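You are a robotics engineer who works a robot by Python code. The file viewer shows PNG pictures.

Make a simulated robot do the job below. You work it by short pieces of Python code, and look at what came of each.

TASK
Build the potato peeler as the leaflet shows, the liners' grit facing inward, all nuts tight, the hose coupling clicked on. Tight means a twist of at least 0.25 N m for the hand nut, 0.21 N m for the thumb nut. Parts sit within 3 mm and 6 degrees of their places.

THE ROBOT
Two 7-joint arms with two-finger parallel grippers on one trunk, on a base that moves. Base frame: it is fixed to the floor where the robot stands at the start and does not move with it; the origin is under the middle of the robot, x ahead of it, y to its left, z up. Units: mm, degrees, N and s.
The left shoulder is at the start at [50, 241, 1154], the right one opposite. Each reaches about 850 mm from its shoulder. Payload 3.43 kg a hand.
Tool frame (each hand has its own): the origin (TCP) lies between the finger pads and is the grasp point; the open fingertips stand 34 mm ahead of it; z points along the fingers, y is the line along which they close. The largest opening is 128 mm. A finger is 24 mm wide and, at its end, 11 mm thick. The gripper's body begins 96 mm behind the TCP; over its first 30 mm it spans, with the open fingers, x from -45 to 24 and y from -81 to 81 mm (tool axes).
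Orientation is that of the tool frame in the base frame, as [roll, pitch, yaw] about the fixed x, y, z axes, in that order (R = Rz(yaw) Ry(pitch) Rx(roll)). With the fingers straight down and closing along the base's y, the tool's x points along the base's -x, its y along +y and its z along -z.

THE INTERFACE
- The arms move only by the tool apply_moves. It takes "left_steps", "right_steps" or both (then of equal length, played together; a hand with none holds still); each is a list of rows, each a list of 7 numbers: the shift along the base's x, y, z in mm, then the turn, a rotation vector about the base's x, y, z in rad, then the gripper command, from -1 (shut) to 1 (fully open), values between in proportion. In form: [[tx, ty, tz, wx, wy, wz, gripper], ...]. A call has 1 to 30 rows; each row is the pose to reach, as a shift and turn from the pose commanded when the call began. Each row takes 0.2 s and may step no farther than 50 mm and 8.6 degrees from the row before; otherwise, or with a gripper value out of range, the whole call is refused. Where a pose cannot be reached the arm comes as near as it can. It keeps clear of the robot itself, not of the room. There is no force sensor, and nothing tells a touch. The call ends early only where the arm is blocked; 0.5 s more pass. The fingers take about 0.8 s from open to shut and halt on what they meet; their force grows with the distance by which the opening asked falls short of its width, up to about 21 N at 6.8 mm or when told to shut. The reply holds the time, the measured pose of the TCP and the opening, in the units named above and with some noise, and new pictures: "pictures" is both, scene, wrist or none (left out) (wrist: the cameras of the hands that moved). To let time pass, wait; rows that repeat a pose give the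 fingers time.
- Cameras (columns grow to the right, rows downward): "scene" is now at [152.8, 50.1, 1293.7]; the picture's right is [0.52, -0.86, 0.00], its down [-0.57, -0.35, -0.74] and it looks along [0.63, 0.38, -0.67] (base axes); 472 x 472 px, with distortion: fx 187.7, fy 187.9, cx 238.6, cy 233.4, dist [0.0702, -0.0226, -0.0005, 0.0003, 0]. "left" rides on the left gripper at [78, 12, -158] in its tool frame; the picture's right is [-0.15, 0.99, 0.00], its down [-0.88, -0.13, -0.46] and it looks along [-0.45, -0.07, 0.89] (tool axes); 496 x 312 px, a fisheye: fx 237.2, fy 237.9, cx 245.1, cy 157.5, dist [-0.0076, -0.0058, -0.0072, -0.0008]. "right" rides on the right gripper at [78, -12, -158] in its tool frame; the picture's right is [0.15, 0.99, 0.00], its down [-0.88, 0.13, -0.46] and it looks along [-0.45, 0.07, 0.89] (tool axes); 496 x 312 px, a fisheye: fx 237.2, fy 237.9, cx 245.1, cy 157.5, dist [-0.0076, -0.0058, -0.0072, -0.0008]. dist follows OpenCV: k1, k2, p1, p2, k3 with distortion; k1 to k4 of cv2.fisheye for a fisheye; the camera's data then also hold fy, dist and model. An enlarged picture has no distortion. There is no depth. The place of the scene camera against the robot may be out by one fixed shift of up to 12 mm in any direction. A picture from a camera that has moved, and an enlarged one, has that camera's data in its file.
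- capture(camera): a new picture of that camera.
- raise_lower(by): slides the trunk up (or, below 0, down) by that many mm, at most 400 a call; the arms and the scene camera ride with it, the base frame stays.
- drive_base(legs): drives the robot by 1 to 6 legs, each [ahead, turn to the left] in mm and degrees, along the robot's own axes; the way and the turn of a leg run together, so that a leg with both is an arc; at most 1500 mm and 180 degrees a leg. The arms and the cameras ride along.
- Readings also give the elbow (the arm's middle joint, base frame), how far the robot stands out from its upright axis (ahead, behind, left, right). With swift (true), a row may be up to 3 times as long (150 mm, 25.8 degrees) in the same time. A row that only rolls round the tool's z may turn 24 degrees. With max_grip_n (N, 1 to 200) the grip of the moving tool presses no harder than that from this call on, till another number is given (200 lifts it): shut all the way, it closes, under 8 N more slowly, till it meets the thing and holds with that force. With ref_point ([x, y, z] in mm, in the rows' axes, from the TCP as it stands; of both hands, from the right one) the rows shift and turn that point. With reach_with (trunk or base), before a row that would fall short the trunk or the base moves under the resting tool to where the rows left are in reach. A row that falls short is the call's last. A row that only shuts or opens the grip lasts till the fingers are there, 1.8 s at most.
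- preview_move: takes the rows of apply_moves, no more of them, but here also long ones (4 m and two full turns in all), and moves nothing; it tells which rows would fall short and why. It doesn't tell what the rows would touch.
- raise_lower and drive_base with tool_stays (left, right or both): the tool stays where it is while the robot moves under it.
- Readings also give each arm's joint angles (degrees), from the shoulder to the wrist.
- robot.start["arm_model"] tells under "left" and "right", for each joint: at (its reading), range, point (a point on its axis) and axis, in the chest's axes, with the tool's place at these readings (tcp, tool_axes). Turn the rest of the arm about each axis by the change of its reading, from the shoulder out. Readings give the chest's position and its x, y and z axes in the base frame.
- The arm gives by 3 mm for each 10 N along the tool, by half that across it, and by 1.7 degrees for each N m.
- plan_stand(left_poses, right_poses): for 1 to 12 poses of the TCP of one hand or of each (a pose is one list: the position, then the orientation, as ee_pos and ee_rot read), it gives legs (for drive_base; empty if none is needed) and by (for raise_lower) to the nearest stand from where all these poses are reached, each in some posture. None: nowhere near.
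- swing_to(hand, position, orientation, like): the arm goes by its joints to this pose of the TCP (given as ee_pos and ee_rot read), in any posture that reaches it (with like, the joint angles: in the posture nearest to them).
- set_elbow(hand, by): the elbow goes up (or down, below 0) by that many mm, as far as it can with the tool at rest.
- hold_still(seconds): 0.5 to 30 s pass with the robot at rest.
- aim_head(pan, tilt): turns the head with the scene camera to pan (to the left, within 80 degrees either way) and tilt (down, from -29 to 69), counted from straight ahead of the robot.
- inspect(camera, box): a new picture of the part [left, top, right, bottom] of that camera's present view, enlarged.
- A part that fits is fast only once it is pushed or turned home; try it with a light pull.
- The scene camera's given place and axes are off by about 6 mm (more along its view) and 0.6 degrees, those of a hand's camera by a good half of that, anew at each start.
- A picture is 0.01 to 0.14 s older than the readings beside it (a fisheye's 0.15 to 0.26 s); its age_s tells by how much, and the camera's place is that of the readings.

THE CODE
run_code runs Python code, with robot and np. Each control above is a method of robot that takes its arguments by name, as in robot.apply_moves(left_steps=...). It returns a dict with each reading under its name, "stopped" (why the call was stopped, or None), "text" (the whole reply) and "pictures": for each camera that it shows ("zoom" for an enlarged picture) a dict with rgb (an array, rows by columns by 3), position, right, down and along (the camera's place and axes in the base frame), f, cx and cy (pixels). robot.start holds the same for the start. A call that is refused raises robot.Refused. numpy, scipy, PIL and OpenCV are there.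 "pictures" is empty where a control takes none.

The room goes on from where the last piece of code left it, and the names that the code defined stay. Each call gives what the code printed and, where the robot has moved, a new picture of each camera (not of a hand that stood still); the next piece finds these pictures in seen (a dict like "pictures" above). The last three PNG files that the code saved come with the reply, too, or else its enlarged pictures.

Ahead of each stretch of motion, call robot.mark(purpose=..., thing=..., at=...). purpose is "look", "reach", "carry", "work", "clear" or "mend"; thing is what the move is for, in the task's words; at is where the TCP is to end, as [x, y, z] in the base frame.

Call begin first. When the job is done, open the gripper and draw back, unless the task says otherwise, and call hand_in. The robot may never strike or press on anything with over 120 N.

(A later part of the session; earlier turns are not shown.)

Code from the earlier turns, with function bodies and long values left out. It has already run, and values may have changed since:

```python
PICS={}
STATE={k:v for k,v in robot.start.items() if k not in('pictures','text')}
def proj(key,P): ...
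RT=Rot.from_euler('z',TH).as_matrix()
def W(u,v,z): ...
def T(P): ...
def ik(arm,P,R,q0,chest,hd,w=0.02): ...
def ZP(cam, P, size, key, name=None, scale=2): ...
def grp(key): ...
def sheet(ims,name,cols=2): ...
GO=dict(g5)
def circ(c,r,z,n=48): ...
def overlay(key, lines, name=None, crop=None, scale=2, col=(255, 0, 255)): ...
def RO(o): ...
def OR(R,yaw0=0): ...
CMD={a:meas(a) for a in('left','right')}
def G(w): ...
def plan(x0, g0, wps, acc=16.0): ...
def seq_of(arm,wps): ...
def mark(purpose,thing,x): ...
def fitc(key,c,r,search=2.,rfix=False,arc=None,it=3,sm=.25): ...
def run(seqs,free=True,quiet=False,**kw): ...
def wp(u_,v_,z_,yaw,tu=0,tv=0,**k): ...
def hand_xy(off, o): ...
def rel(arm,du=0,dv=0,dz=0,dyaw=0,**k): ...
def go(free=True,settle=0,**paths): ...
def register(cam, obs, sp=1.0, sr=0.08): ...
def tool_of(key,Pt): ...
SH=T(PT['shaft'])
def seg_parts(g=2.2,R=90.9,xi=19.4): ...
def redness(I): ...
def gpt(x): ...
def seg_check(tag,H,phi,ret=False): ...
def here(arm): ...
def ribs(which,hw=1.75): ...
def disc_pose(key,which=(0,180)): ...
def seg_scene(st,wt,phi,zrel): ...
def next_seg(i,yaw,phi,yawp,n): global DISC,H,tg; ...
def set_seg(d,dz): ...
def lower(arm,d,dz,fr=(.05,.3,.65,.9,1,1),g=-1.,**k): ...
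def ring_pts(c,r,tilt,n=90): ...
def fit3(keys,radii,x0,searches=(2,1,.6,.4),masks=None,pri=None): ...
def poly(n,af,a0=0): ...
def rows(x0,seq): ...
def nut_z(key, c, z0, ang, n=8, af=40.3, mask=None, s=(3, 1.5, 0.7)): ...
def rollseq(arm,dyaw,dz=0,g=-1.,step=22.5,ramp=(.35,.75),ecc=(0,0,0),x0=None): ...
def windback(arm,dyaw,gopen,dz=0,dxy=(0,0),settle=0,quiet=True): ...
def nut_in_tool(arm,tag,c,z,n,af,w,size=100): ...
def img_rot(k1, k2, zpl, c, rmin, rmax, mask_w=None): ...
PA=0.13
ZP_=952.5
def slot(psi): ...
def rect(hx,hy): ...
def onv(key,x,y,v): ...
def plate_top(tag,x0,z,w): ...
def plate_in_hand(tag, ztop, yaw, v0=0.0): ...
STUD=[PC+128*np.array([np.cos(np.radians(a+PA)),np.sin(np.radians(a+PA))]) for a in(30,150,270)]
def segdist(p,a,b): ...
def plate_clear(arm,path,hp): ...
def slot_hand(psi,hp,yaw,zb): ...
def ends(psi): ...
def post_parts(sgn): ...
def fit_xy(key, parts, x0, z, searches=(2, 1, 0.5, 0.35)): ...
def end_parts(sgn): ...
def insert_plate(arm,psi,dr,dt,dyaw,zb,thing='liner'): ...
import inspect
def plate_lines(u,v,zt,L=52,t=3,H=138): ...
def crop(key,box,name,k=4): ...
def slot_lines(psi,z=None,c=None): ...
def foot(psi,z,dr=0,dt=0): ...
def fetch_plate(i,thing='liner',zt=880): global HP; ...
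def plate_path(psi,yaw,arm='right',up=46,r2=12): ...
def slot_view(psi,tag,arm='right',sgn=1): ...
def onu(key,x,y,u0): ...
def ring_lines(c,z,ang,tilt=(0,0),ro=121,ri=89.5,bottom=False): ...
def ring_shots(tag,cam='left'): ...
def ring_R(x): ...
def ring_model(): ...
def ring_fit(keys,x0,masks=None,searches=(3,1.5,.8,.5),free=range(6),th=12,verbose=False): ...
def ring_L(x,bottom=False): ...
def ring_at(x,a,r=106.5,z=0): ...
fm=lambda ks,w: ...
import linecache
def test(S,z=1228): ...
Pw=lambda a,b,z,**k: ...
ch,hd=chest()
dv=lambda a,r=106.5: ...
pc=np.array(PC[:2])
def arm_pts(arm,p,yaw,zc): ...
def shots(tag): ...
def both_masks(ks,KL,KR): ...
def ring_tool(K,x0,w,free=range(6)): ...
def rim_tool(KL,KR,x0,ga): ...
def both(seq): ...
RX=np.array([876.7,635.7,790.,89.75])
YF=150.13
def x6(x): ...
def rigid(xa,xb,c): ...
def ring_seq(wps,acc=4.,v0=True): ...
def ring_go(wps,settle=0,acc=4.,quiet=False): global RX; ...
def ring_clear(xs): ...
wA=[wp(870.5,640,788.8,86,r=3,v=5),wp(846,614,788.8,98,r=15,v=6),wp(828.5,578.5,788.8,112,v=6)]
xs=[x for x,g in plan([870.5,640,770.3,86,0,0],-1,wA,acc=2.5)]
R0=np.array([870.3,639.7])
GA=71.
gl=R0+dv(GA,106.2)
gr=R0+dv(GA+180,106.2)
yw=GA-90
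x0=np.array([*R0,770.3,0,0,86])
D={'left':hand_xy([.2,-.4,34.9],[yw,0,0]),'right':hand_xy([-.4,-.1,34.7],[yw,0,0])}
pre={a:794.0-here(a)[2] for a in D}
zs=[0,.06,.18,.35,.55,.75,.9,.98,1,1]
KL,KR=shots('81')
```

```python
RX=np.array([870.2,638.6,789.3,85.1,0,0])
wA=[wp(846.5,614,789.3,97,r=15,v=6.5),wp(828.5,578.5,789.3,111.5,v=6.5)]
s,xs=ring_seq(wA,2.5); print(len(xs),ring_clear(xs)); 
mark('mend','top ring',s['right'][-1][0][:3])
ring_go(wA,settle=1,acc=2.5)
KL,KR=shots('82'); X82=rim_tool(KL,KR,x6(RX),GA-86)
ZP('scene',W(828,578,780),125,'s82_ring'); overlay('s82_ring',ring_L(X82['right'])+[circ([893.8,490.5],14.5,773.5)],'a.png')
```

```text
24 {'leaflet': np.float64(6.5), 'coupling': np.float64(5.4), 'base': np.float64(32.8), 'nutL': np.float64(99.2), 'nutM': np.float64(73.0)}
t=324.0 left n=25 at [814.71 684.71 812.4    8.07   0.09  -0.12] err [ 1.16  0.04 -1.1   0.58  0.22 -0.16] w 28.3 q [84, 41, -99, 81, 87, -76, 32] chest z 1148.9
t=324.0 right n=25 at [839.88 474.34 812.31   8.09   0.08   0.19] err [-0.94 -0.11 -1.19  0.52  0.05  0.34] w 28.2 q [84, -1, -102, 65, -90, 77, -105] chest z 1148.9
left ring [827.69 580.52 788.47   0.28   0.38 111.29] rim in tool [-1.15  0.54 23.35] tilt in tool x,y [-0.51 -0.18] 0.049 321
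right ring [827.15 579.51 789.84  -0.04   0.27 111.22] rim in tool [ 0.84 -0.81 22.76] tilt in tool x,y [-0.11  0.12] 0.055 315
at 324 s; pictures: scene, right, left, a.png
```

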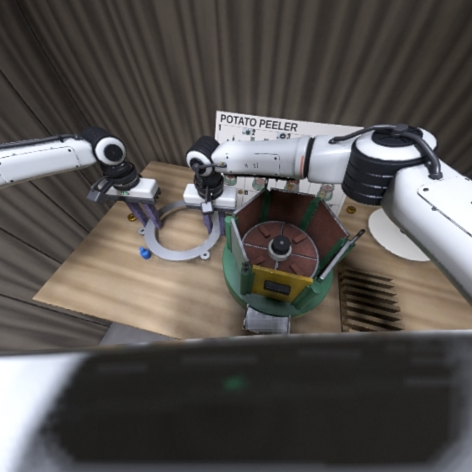

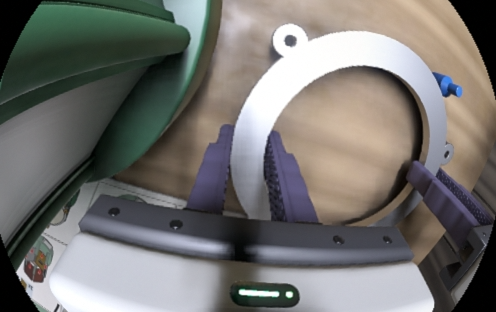

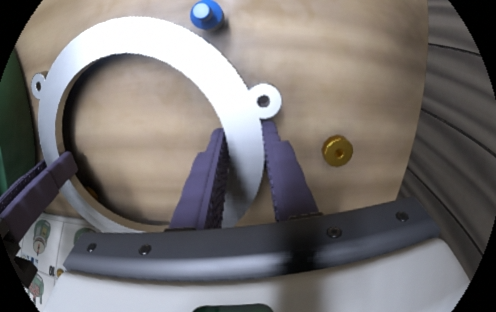

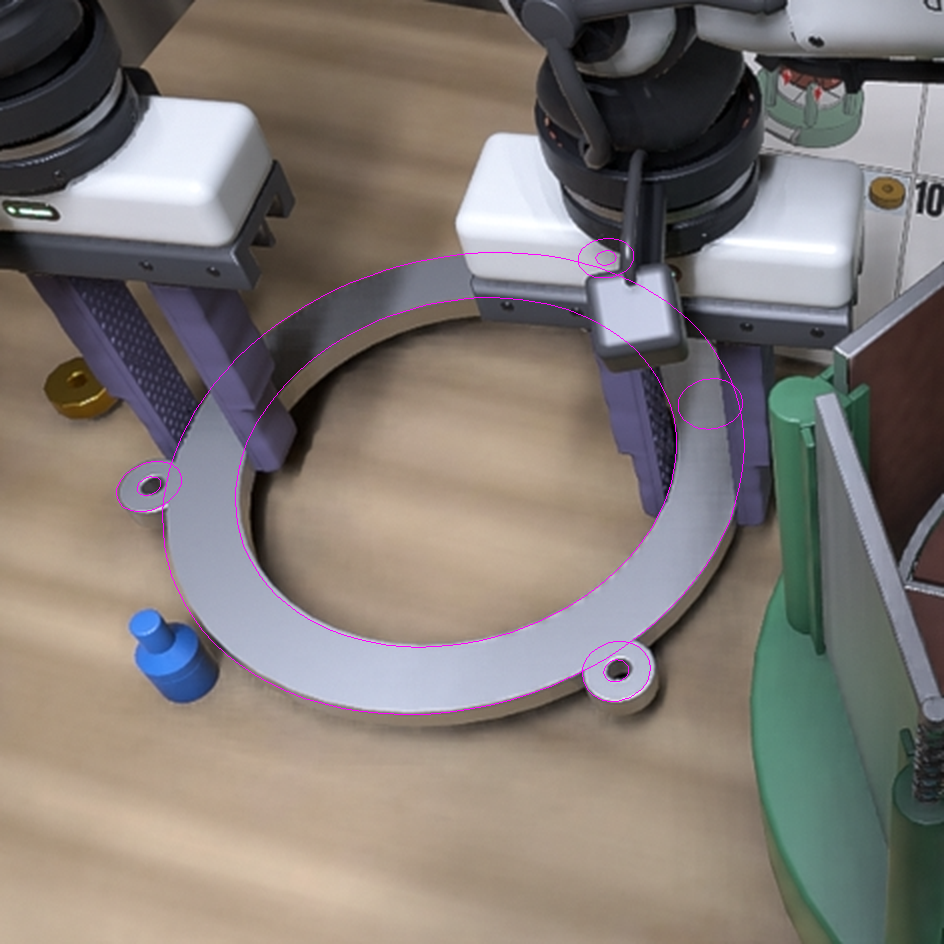

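```python
wB=[wp(828.2,578.8,779.0,111.5,-2.35,-3.24,v=4)]
s,xs=ring_seq(wB,2.5); print(len(xs),s['left'][-1][0],s['right'][-1][0])
ring_go(wB,settle=1,acc=2.5)
KL,KR=shots('83'); X83=rim_tool(KL,KR,x6(RX),GA-86)
run({a:[(CMD[a].copy(),G(44))] for a in CMD},False)
KL,KR=shots('84')
for a,K in(('left',KL),('right',KR)): print(a,ring_tool(K,x6(RX),44))
ZP('scene',W(828,578,780),125,'s84_ring'); xs=ring_fit(['s84_ring'],x6(RX),both_masks(['s84_ring'],KL,KR)); print(xs); overlay('s84_ring',ring_L(xs[0])+[circ([893.8,490.5],14.5,773.5)],'a.png')
ZP('left',W(893.8,490.5,768),50,'l84_n','b.png')
```

```text
6 [812.61 686.87 798.06   7.36  -2.37  -3.03] [840.77 476.67 809.     7.47  -2.51  -3.35]
t=325.7 left n=7 at [813.27 685.38 797.64   8.1   -2.38  -3.13] err [ 1.25 -0.48 -0.3   0.62  0.09  0.08] w 28.3 q [82, 43, -99, 83, 86, -71, 32] chest z 1148.9
t=325.7 right n=7 at [837.9  475.36 808.37   8.13  -2.45  -2.93] err [-1.06 -0.53  0.2   0.57 -0.13  0.46] w 28.2 q [85, -3, -104, 64, -92, 78, -102] chest z 1148.9
left ring [826.7  579.48 779.83  -2.34  -2.86 111.28] rim in tool [-1.1   0.59 23.23] tilt in tool x,y [-0.31 -0.08] 0.054 315
right ring [826.82 579.38 779.65  -2.7   -3.01 111.15] rim in tool [ 0.84 -0.83 22.75] tilt in tool x,y [-0.02  0.22] 0.063 332
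t=326.6 left n=1 at [812.37 685.71 796.66   7.67  -2.35  -3.2 ] err [ 0.35 -0.15 -1.28  0.19  0.12  0.  ] w 44.4 q [82, 43, -99, 83, 86, -71, 31] chest z 1148.9
t=326.6 right n=1 at [839.55 474.98 809.34   7.65  -2.35  -3.43] err [ 0.59 -0.9   1.17  0.08 -0.04 -0.04] w 44.1 q [85, -3, -104, 65, -92, 78, -102] chest z 1148.9
left (array([826.97, 580.17, 777.92,  -2.28,  -3.04, 111.01]), array([   0.57, -105.7 ,   23.72]), 0.054)
right (array([826.92, 581.05, 780.47,  -2.34,  -3.14, 111.21]), array([ -0.17, 107.38,  24.78]), 0.05)
(array([828.77, 580.36, 778.16,  -2.19,  -3.24, 111.37]), 0.104, 302)
at 327 s; pictures: scene, right, left, a.png, b.png
```

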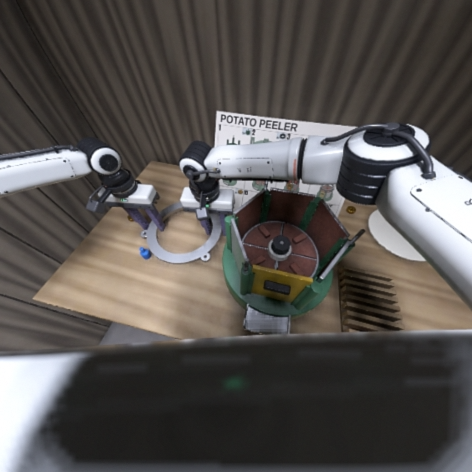

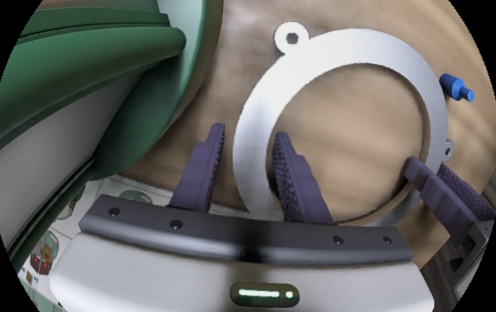

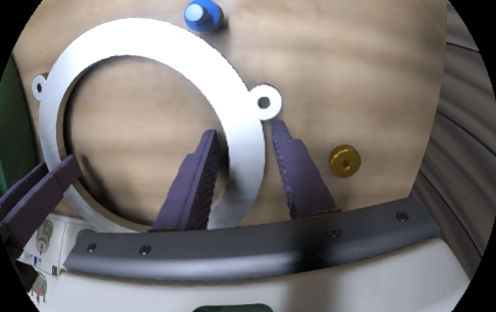

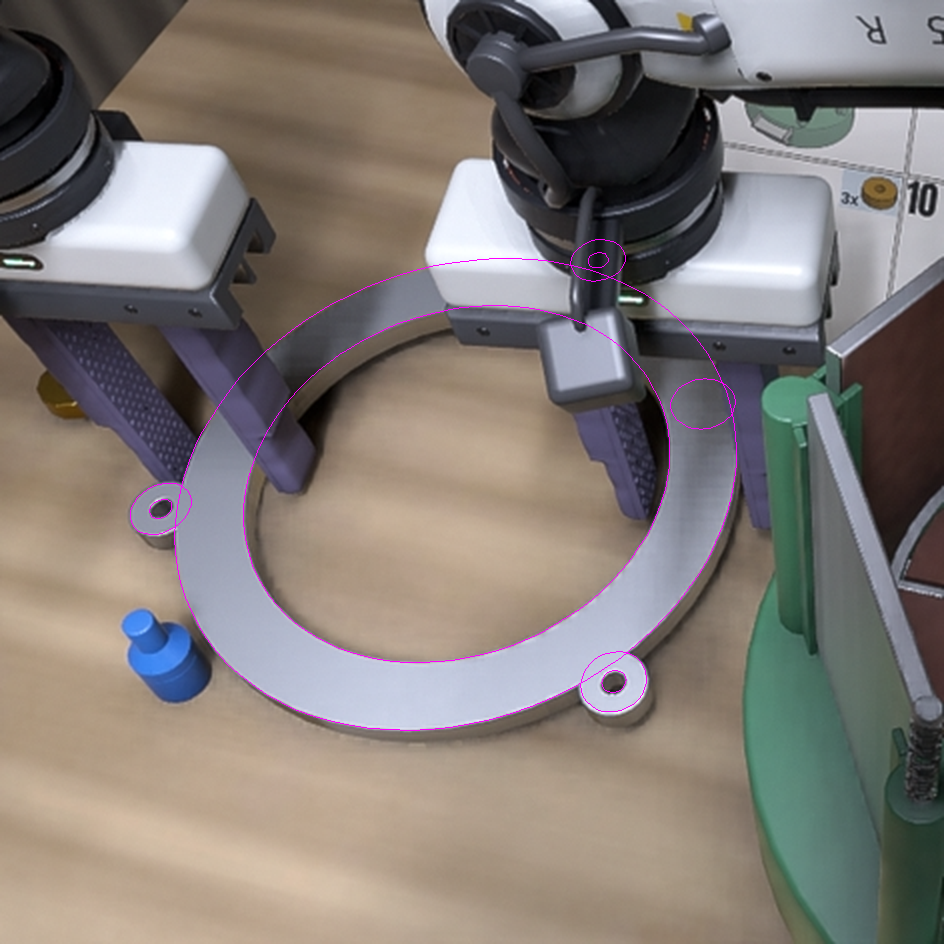

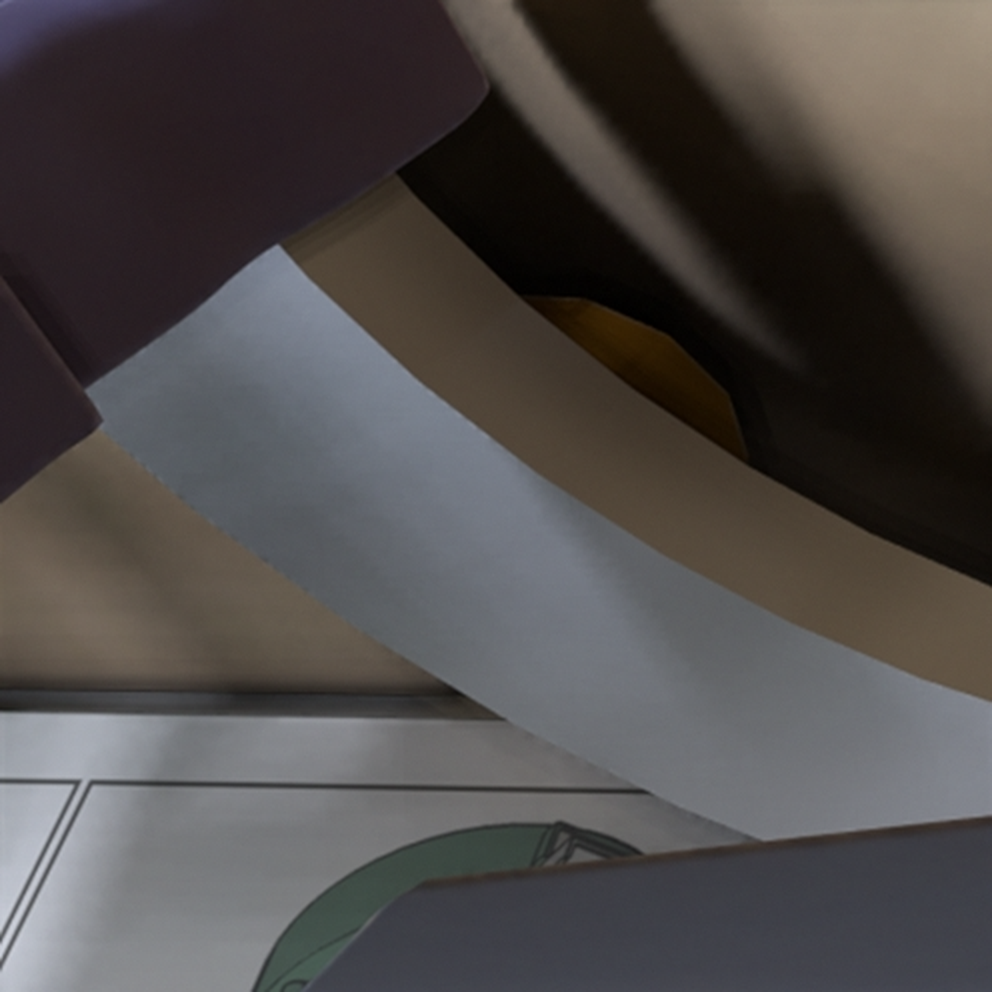

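```python
XR=np.array([827.3,580.3,778.8,-2.3,-3.1,111.2]); GA=34.7; yw=GA-90; wt=(.705,-1.02)
g3={a:ring_at(XR,GA-111.2+o,106.2,-6) for a,o in(('left',0),('right',180))}; print(g3)
cl,cr=here('left'),here('right'); C0=XR[:2]
def tcp_for(a,z):
    R=RT.T@RO(np.array([yw,*wt])); k=(z-g3[a][2])/-R[2,2]; return g3[a]-R[:,2]*k
tl,tr=tcp_for('left',812),tcp_for('right',812)
pl=[wp(cl[0],cl[1],850,cl[3],0,0,r=20),wp(*(C0+dv(65,118)),850,-25,r=50),wp(tl[0],tl[1],850,yw,*wt,r=18),wp(*tl,yw,*wt,v=20)]
pr=[wp(cr[0]+3,cr[1]+3,900,cr[3],0,0,r=18),wp(*(C0+dv(245,108)),900,-25,r=50),wp(tr[0],tr[1],900,yw,*wt,r=22),wp(*tr,yw,*wt,v=30)]
sl,sr=seq_of('left',pl),seq_of('right',pr); print(len(sl),len(sr))
# the left hand keeps pace with the right
def resample(s,n,x0):
    X=np.array([x0]+[x for x,g in s]); t=np.linspace(0,len(s),n+1)[1:]; return [(np.array([np.interp(a,np.arange(len(X)),X[:,j]) for j in range(6)]),s[-1][1]) for a in t]
sl=resample(sl,len(sr),CMD['left'])
def body_clear(x):
    R=RT.T@RO(x[3:]); pts=np.array([x[:3]+R@[a,b,-96] for a in np.linspace(-45,24,6) for b in np.linspace(-81,81,12)]+[x[:3]+R@[a,b,-130] for a in(55,100) for b in(-37,13)])
    pts=pts[pts[:,2]<972]
    if not len(pts): return 99
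    d=pts[:,:2]-pc; return min(np.max([d@dv(60*k,1) for k in range(6)],0).min()-110,min(np.linalg.norm(d-dv(30+60*k,128),axis=1).min() for k in range(6))-9)
print([round(body_clear(x)) for x,g in sr],[round(np.linalg.norm(a[0][:2]-b[0][:2])) for a,b in zip(sl,sr)])
print(robot.preview_move(left_steps=rows(CMD['left'],sl),right_steps=rows(CMD['right'],sr))['text'])
```

```text
{'left': array([914.87, 640.56, 775.11]), 'right': array([740.37, 519.56, 770.52])}
15 18
[19, 21, 45, 99, 99, 99, 99, 99, 99, 99, 99, 99, 99, 99, 53, 53, 53, 53] [212, 211, 210, 209, 207, 207, 209, 215, 218, 217, 212, 210, 210, 211, 211, 212, 212, 212]
every row is in reach
at 327 s; pictures: scene
```

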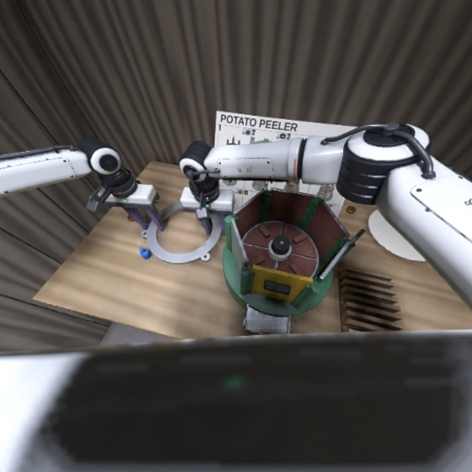

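```python
mark('reach','top ring',tcp_for('right',794.3))
run({'left':sl+sl[-1:],'right':sr+sr[-1:]},True)
KL,KR=shots('85'); D={}
for a,K,o in(('left',KL,0),('right',KR,180)):
    x,e,n=ring_fit(K,XR,fm(K,44)); t=tool_of(K[0],ring_at(x,GA-111.2+o,106.2,-6)); print(a,x,t,e,n)
    D[a]=t
print('elbow',T(np.array(STATE['right_elbow'])))
```

```text
t=330.6 left n=19 at [913.27 639.6  811.92 -55.45   0.68  -0.85] err [-0.95 -0.51 -0.08 -0.15 -0.02  0.17] w 44.4 q [82, 18, -96, 49, 89, -78, -40] chest z 1151.0
t=330.6 right n=19 at [740.81 517.2  813.55 -55.21   0.43  -1.05] err [ 1.17 -1.84  1.55  0.09 -0.27 -0.03] w 44.1 q [86, -9, -104, 74, -91, 75, -25] chest z 1151.0
left [826.77 579.95 778.87  -2.11  -3.39 111.23] [-0.45  0.15 36.13] 0.052 302
right [827.24 579.39 779.55  -2.09  -3.   111.21] [ 2.   -0.67 43.09] 0.056 339
elbow [ 767.14  225.67 1121.1 ]
at 331 s; pictures: scene, right, left, 1241_zoom.png, 1242_zoom.png, 1243_zoom.png
```

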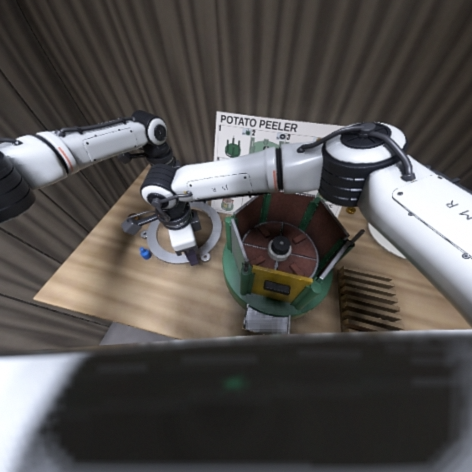

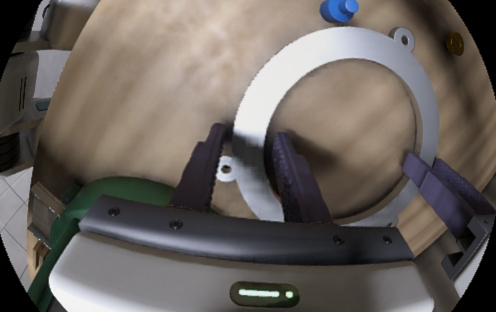

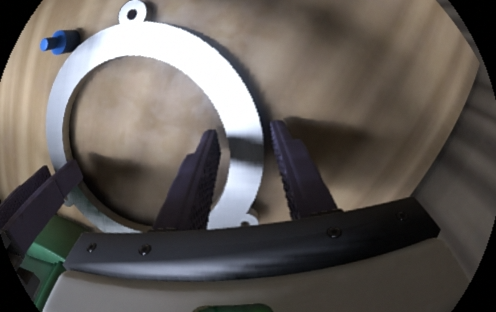

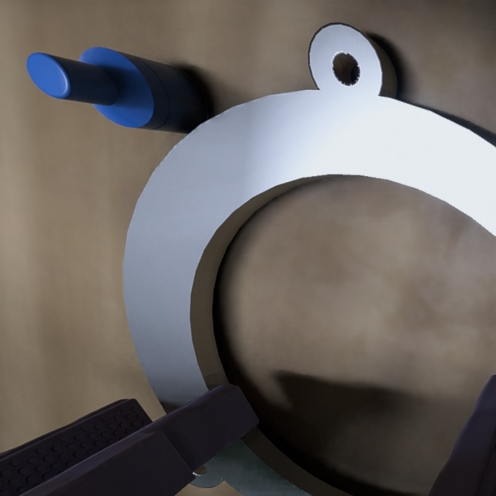

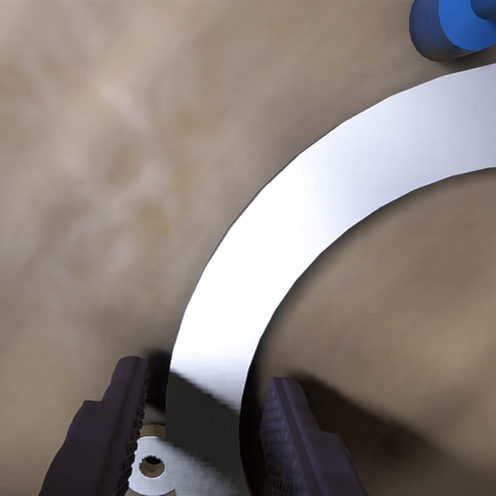

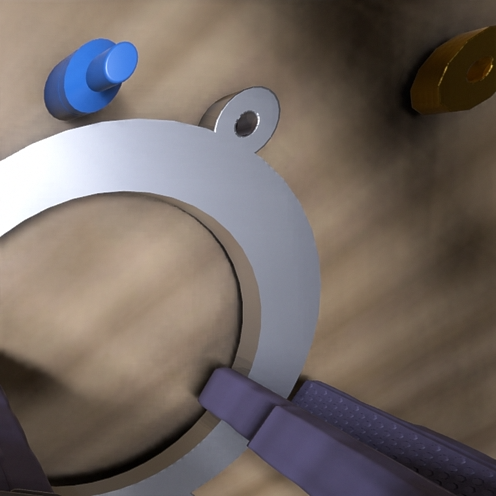

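```python
D={'left':hand_xy([-.45,-.4,16.6],[yw,*wt]),'right':hand_xy([2.3,.15,20.0],[yw,*wt])}
go(free=False,settle=1,**{a:[rel(a,*D[a],v=8)] for a in D})
run({a:[(CMD[a].copy(),-1)] for a in D},False)
KL,KR=shots('86'); X86=rim_tool(KL,KR,XR,GA-111.2)
```

```text
t=331.9 left n=4 at [912.12 640.04 795.65 -55.44   0.73  -0.9 ] err [-1.85  0.58  0.3  -0.07  0.04  0.03] w 44.4 q [80, 17, -96, 47, 88, -76, -41] chest z 1151.0
t=331.9 right n=4 at [739.42 519.36 795.15 -55.24   0.32  -0.78] err [ 0.03 -0.99  2.36  0.02 -0.25  0.26] w 44.7 q [84, -10, -106, 71, -92, 74, -26] chest z 1151.0
t=332.8 left n=1 at [913.66 639.07 796.28 -55.24   0.61  -0.98] err [-0.31 -0.39  0.92  0.14 -0.08 -0.05] w 29.2 q [80, 17, -96, 48, 88, -76, -40] chest z 1151.0
t=332.8 right n=1 at [738.44 519.17 794.56 -55.36   0.44  -0.8 ] err [-0.95 -1.18  1.78 -0.1  -0.13  0.23] w 29.1 q [84, -10, -106, 71, -92, 74, -25] chest z 1151.0
left ring [826.35 579.2  779.09  -2.12  -3.48 111.2 ] rim in tool [ 0.63  0.44 13.91] tilt in tool x,y [ 3.61 -0.54] 0.046 254
right ring [826.37 579.02 780.25  -2.09  -3.01 111.47] rim in tool [-1.48 -0.74 17.32] tilt in tool x,y [ 3.34 -0.36] 0.048 301
at 333 s; pictures: scene, right, left, 1252_zoom.png, 1253_zoom.png, 1254_zoom.png
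```

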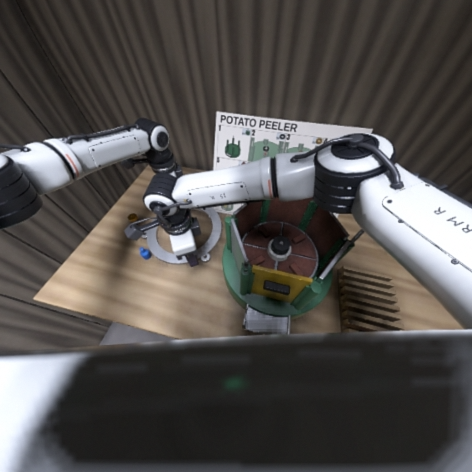

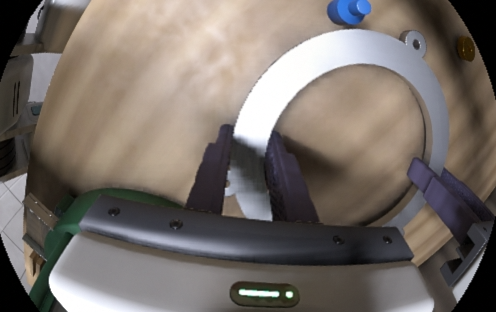

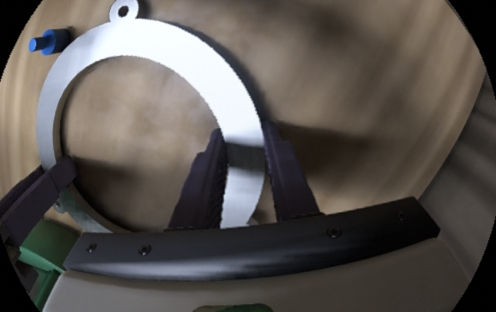

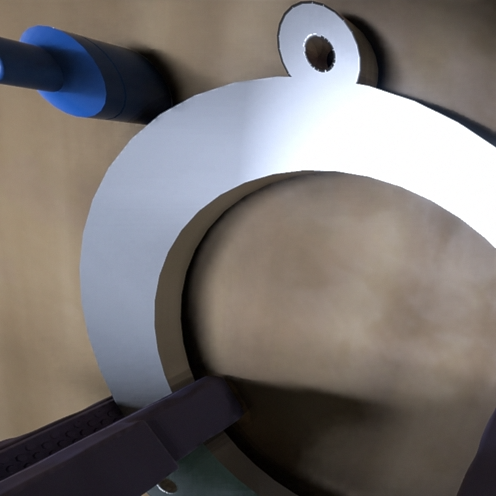

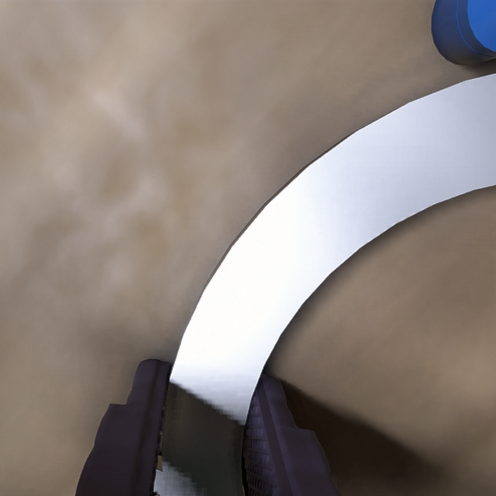

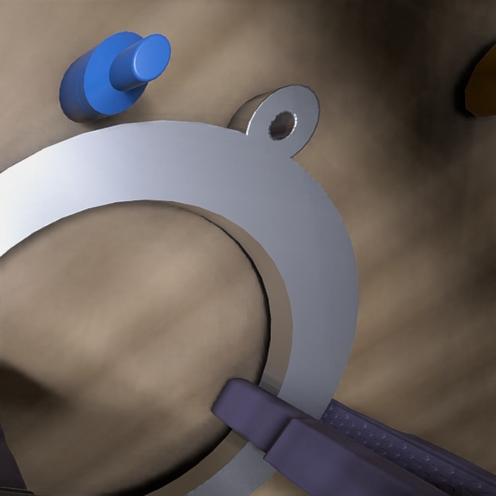

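```python
RX=np.array([826.5,579.2,779.0,111.3,-2.1,-3.2])
def ring_go(wps,settle=0,acc=4.,quiet=False,extra=None):
    global RX
    s,xs=ring_seq(wps,acc)
    if extra:
        for a,e in extra.items(): s[a]=[(x+np.array(e)*min(1,(i+1)/2),g) for i,(x,g) in enumerate(s[a])]
    r=run({a:q+[q[-1]]*settle for a,q in s.items()},False,quiet=quiet); RX=xs[-1].copy(); return r
mark('carry','top ring',[*(pc+dv(253.5)),1035])
ring_go([wp(826.5,579.2,800,111.3,-2.1,-3.2,r=8,v=7),wp(824,576,880,111.3,0,0,v=12)],settle=1,acc=2.5,extra={'left':[0,0,1,0,0,0],'right':[0,0,2.4,0,0,0]})
KL,KR=shots('87'); X87=rim_tool(KL,KR,x6(RX),GA-111.2)
```

```text
t=335.9 left n=14 at [912.77 635.93 894.13 -55.26   2.8    2.23] err [ 0.46  0.22 -0.5   0.15  0.01 -0.03] w 29.2 q [90, 16, -95, 49, 91, -89, -39] chest z 1151.4
t=335.9 right n=14 at [738.38 516.62 898.39 -55.32   2.74   2.19] err [ 0.64  0.03 -0.46 -0.04  0.07  0.02] w 29.1 q [93, -5, -96, 78, -84, 81, -25] chest z 1151.4
left ring [824.27 577.09 880.57   0.02   0.02 110.97] rim in tool [ 0.31  0.34 14.34] tilt in tool x,y [ 3.52 -0.38] 0.048 257
right ring [826.39 576.88 880.97  -0.03   0.29 111.42] rim in tool [-1.5  -0.65 17.49] tilt in tool x,y [ 3.35 -0.03] 0.049 296
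at 336 s; pictures: scene, right, left, 1260_zoom.png, 1261_zoom.png, 1262_zoom.png
```

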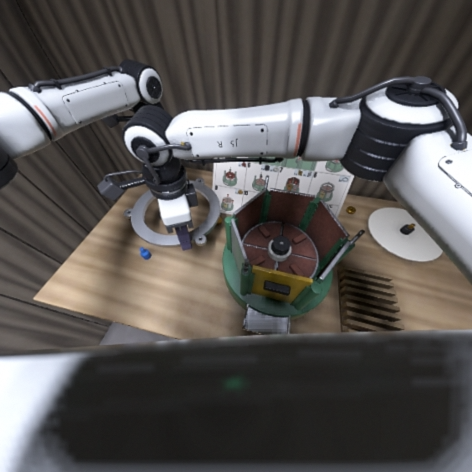

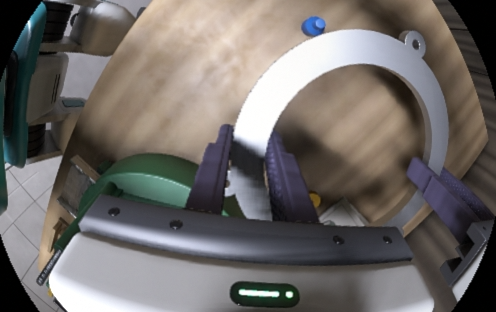

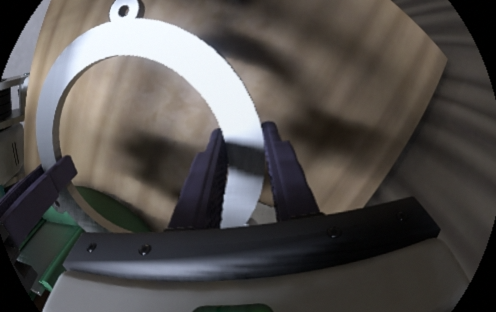

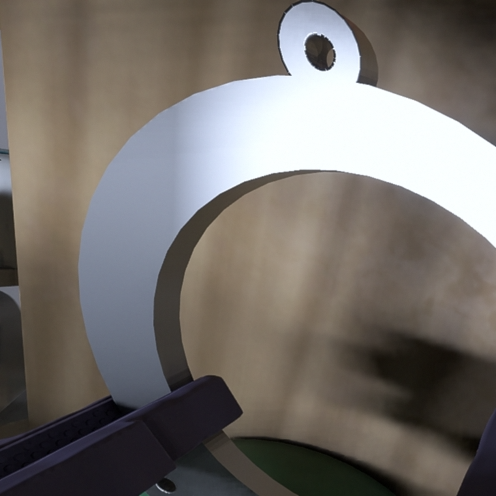

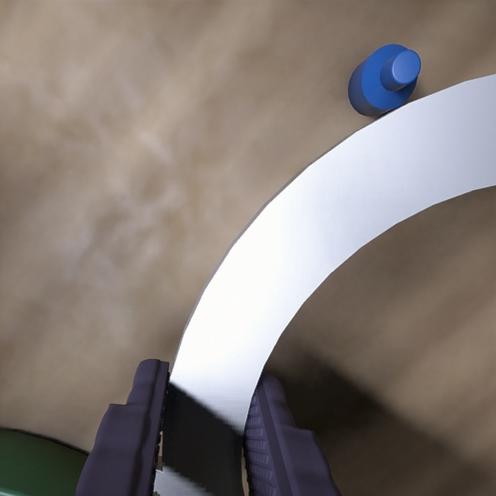

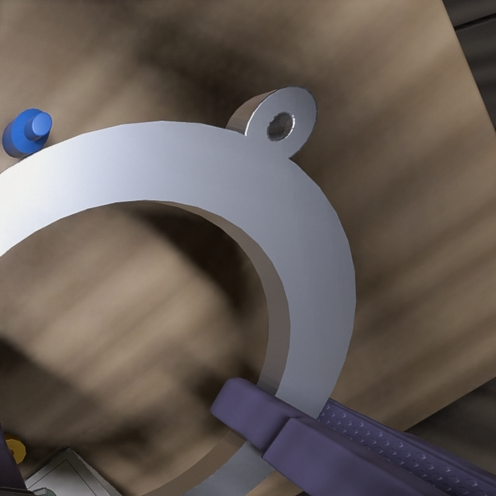

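```python
w1=[wp(820,570,1036,113,r=30,v=14),wp(810,520,1036,119,v=14)]; w2=[wp(*pc,1036,YF,r=7,v=14),wp(*pc,1016,YF,v=6)]
s,xs=ring_seq(w1+w2,2.5); n=len(xs); st=int(np.ceil(n/30)); t=robot.preview_move(**{a+'_steps':rows(CMD[a],q[::-1][::st][::-1]) for a,q in s.items()})['text']; print(n,t); assert 'every row' in t
ring_go(w1,settle=1,acc=2.5)
KL,KR=shots('88'); X88=rim_tool(KL,KR,x6(RX),GA-111.2)
zr=[tool_of(K[0],ring_at(X88[a],GA-111.2+o))[2] for a,K,o in(('left',KL,0),('right',KR,180))]; print(zr)
assert min(STATE['left_width'],STATE['right_width'])>28.5 and max(zr)<18.8
ring_go(w2,settle=2,acc=2.5)
KL,KR=shots('89'); X89=rim_tool(KL,KR,x6(RX),GA-111.2)
ZP('scene',W(*pc,1000),190,'s89'); overlay('s89',ring_L(X89['right']),'a.png')
```

```text
42 every row is in reach
t=340.7 left n=22 at [ 890.17  590.94 1049.34  -47.62    2.62    2.9 ] err [ 0.83 -0.19 -1.3   0.09  0.16  0.27] w 29.2 q [105, 15, -91, 54, 99, -104, -25] chest z 1149.0
t=340.7 right n=22 at [ 732.53  448.39 1053.93  -47.76    2.51    2.55] err [ 0.3  -1.33 -0.93 -0.18  0.16  0.05] w 29.1 q [106, 6, -82, 89, -72, 96, -30] chest z 1149.0
left ring [ 809.98  521.35 1034.18    0.23    0.3   118.4 ] rim in tool [ 0.22  0.34 14.46] tilt in tool x,y [ 3.5 -0.3] 0.048 268
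right ring [ 810.9   519.18 1035.88    0.07    0.5   118.95] rim in tool [-1.45 -0.65 17.53] tilt in tool x,y [3.15 0.12] 0.05 294
[np.float64(14.464994571229315), np.float64(17.528242080940334)]
t=346.3 left n=28 at [ 798.58  380.53 1029.63  -16.61    0.8     3.72] err [ 0.65 -1.54 -1.   -0.03  0.13  0.15] w 29.1 q [106, 4, -89, 79, 108, -98, 42] chest z 1148.8
t=346.3 right n=28 at [ 735.01  178.9  1035.36  -16.66    0.74    3.32] err [-1.3  -0.93  0.51 -0.2   0.04  0.01] w 29.1 q [98, 57, -72, 129, -67, 105, -70] chest z 1148.8
left ring [ 765.54  278.82 1015.83    0.15    0.71  149.26] rim in tool [ 0.06  0.4  14.28] tilt in tool x,y [ 3.07 -0.24] 0.046 263
right ring [ 766.53  279.88 1016.37   -0.2     1.02  149.75] rim in tool [-1.56 -0.74 17.59] tilt in tool x,y [2.46 0.2 ] 0.052 284
at 346 s; pictures: scene, right, left, a.png
```

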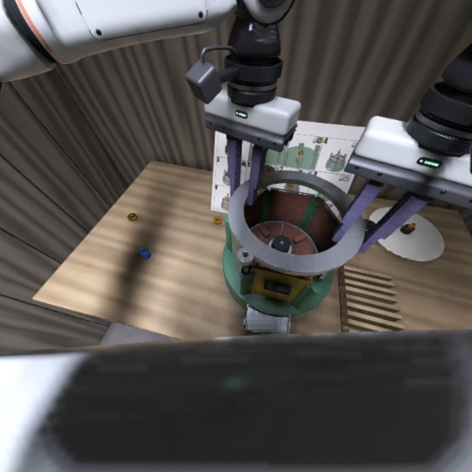

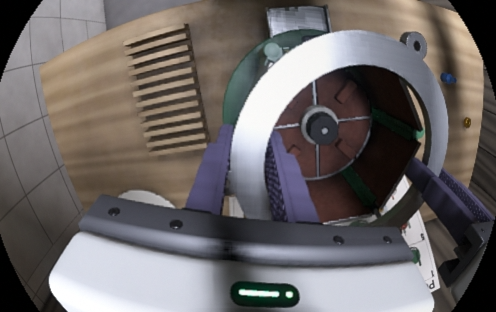

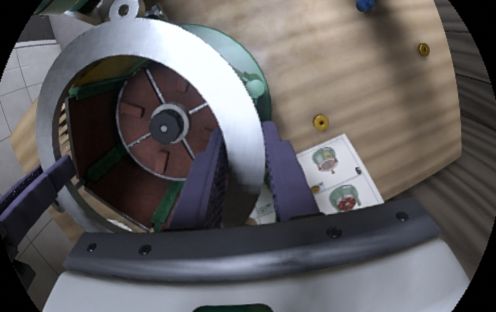

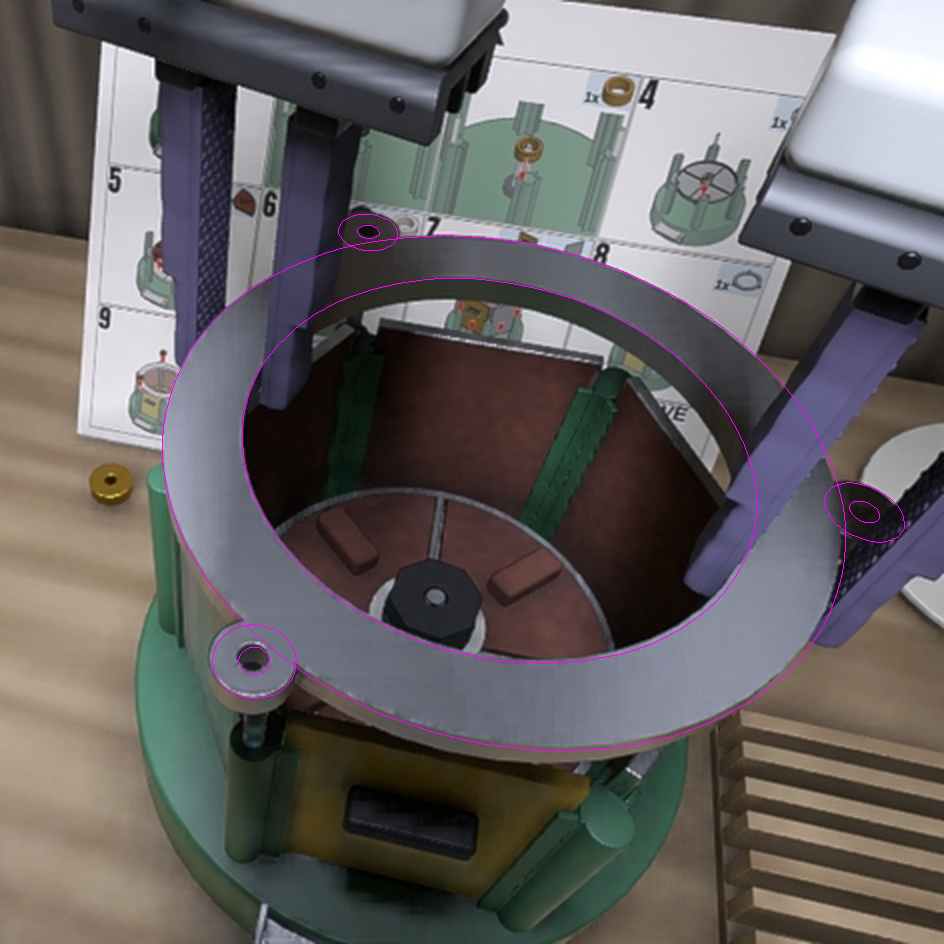

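```python
sFL=STUD[1]; print(STUD,SH)
ZP('left',W(*sFL,1008),44,'l89_FL'); ZP('scene',W(*sFL,995),36,'s89_FL'); ZP('right',W(*sFL,990),50,'r89_FL'); ZP('scene',W(*STUD[0],1005),24,'s89_B')
L=[circ(s,2.97,998.6) for s in STUD]+[circ(s,4,952.5) for s in STUD]
sheet([overlay(k,L,col=(0,255,0)) for k in('l89_FL','s89_FL','r89_FL','s89_B')],'a.png')
for cam,K in(('left',KL),('right',KR),('scene',['s89'])):
    ZP(cam,W(*SH),30,cam[0]+'89_c'); c_,r_,e=fitc(cam[0]+'89_c',SH,3.95,3); print(cam,c_-SH,r_,e)
```

```text
[array([878.31, 344.05]), array([656.6 , 343.55]), array([767.89, 151.8 ])] [767.81 279.46 904.14]
left [-1.15 -2.05  0.  ] 3.9902270910058677 0.00425049543481568
right [ 0.09 -0.33  0.  ] 3.9999908341087074 0.010017024528241037
scene [ 1.65 -0.49  0.  ] 3.979953015410916 0.010104903282325797
at 346 s; pictures: a.png
```

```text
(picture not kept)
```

```python
def lm(cam,tag,items):
    obs=[]; ims=[]
    for i,(P,r,arc,size) in enumerate(items):
        k=f'{tag}{i}'; ZP(cam,W(*P),size,k); GO.pop(grp(k),None); c,r_,e=fitc(k,P,r,3.,rfix=arc is not None,arc=arc); uv=proj(k,W(*c))[0]; obs.append((W(*P),k,*uv)); print('  ',cam,i,c-P,round(r_,2),round(e,3))
        ims.append(overlay(k,[circ(c,r_,c[2])],scale=1))
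    return obs,ims
pp=lambda a:np.r_[pc+dv(a+PA,128),ZP_]; arc=lambda a:[(a-85,a+85)]
oS,i1=lm('scene','s89m',[(SH,3.98,None,24),(pp(150),8.1,arc(150),24),(pp(210),8.1,arc(210),24),(pp(330),8.1,[(280,380)],24)])
oL,i2=lm('left','l89m',[(SH,3.98,None,30),(pp(90),8.1,arc(90),40)])
oR,i3=lm('right','r89m',[(SH,3.98,None,30),(pp(210),8.1,arc(210),40)])
sheet(i1+i2+i3,'a.png',4)
```

```text
scene 0 [ 1.65 -0.48  0.  ] 3.98 0.015
   scene 1 [ 1.32 -0.29  0.  ] 8.1 0.115
   scene 2 [ 1.8  -1.17  0.  ] 8.1 0.093
   scene 3 [ 2.58 -1.    0.  ] 8.1 0.051
   left 0 [-1.15 -2.05  0.  ] 3.99 0.005
   left 1 [-0.87 -2.18  0.  ] 8.1 0.085
   right 0 [ 0.09 -0.33  0.  ] 4.0 0.006
   right 1 [-0.02 -0.93  0.  ] 8.1 0.041
at 346 s; pictures: a.png
```

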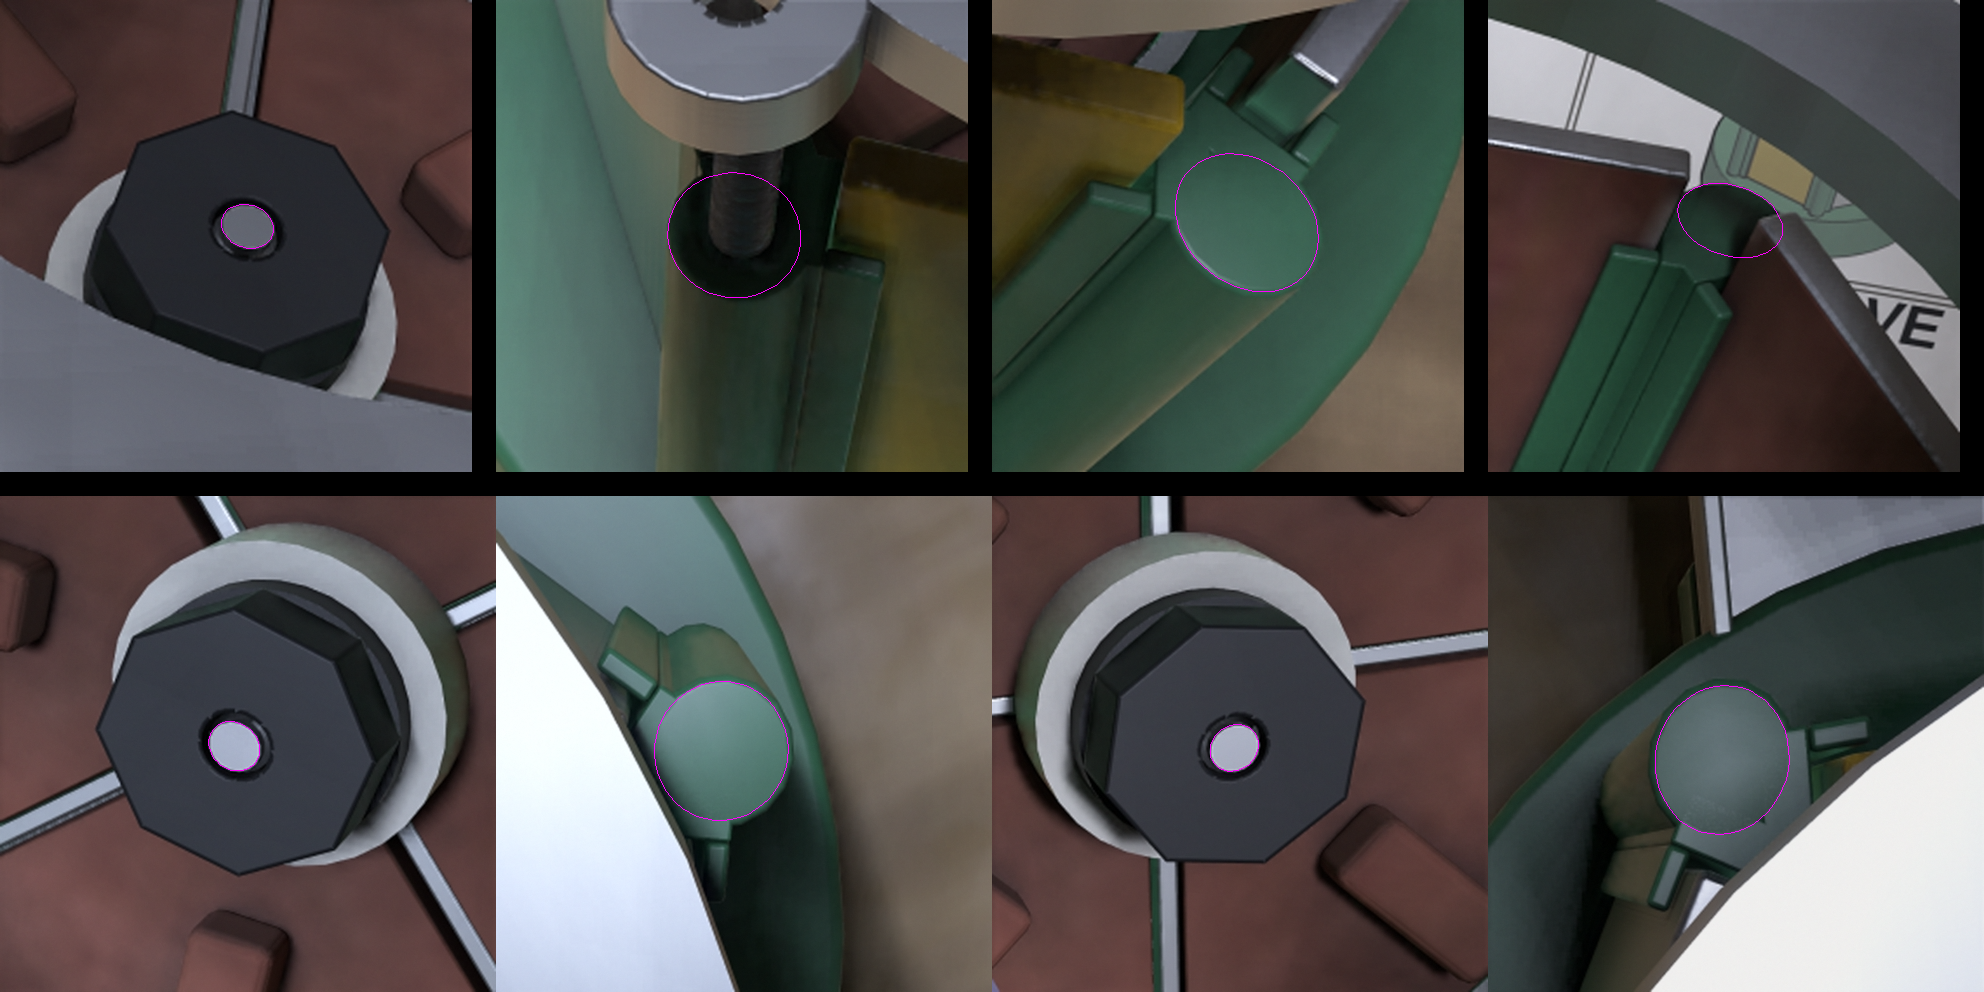

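```python
oS2,i1=lm('scene','s89n',[(np.r_[STUD[1],ZP_],4.,[(115,265)],20),(np.r_[STUD[2],ZP_],4.,[(70,220)],20)])
register('scene',[oS[0],oS[2]]+oS2,sp=1.5,sr=.1)
register('left',[oL[0],oL[1]],sp=1.2,sr=.08); register('right',[oR[0],oR[1]],sp=1.2,sr=.08)
ks=KL+KR+['s89','s89_FL','s89_B','l89_FL','r89_FL']
xj=ring_fit(ks,X89['right'],both_masks(ks,KL,KR)); print('joint',xj)
for nm,K in(('L',KL+['l89_FL']),('R',KR+['r89_FL']),('S',['s89','s89_FL','s89_B'])):
    x=ring_fit(K,xj[0],both_masks(K,KL,KR),free=(0,1,5)); print(nm,x,[np.round(ring_at(x[0],a,128,-12)[:2]-s,2) for a,s in((0,STUD[1]),(120,STUD[2]),(240,STUD[0]))])
print([np.round(ring_at(xj[0],a,128,-12)-np.r_[s,998.6],2) for a,s in((0,STUD[1]),(120,STUD[2]),(240,STUD[0]))])
sheet(i1+[overlay(k,ring_L(xj[0])+L,scale=1) for k in('s89_FL','s89_B','l89_FL','r89_FL')],'a.png',3)
```

```text
scene 0 [ 2.65 -0.77  0.  ] 4.0 0.049
   scene 1 [ 0.43 -0.24  0.  ] 4.0 0.208
  reg ('scene2', 346.3) [-0.06 -0.07  0.06] [-2.47  0.42 -0.05] res [1.09 1.95 2.59 3.2 ]
  reg ('left', 346.3) [ 0.02 -0.02  0.04] [0.25 2.23 0.18] res [0.53 0.43]
  reg ('right', 346.3) [-0.01  0.   -0.05] [-0.2   0.81 -0.48] res [0.9  0.93]
joint (array([ 766.51,  280.95, 1015.42,   -0.13,    0.9 ,  149.39]), 0.112, 1071)
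L (array([ 766.47,  280.88, 1015.42,   -0.13,    0.9 ,  149.36]), 0.063, 298) [array([-0.45,  2.54]), array([-3.03,  1.07]), array([-0.49, -0.43])]
R (array([ 766.59,  280.87, 1015.42,   -0.13,    0.9 ,  149.54]), 0.083, 355) [array([-0.53,  2.17]), array([-2.51,  1.05]), array([-0.57, -0.1 ])]
S (array([ 766.47,  281.38, 1015.42,   -0.13,    0.9 ,  149.46]), 0.112, 435) [array([-0.55,  2.85]), array([-2.82,  1.56]), array([-0.59,  0.25])]
[array([-0.43,  2.56,  6.42]), array([-2.94,  1.13,  5.13]), array([-0.47, -0.32,  2.93])]
at 346 s; pictures: a.png
```

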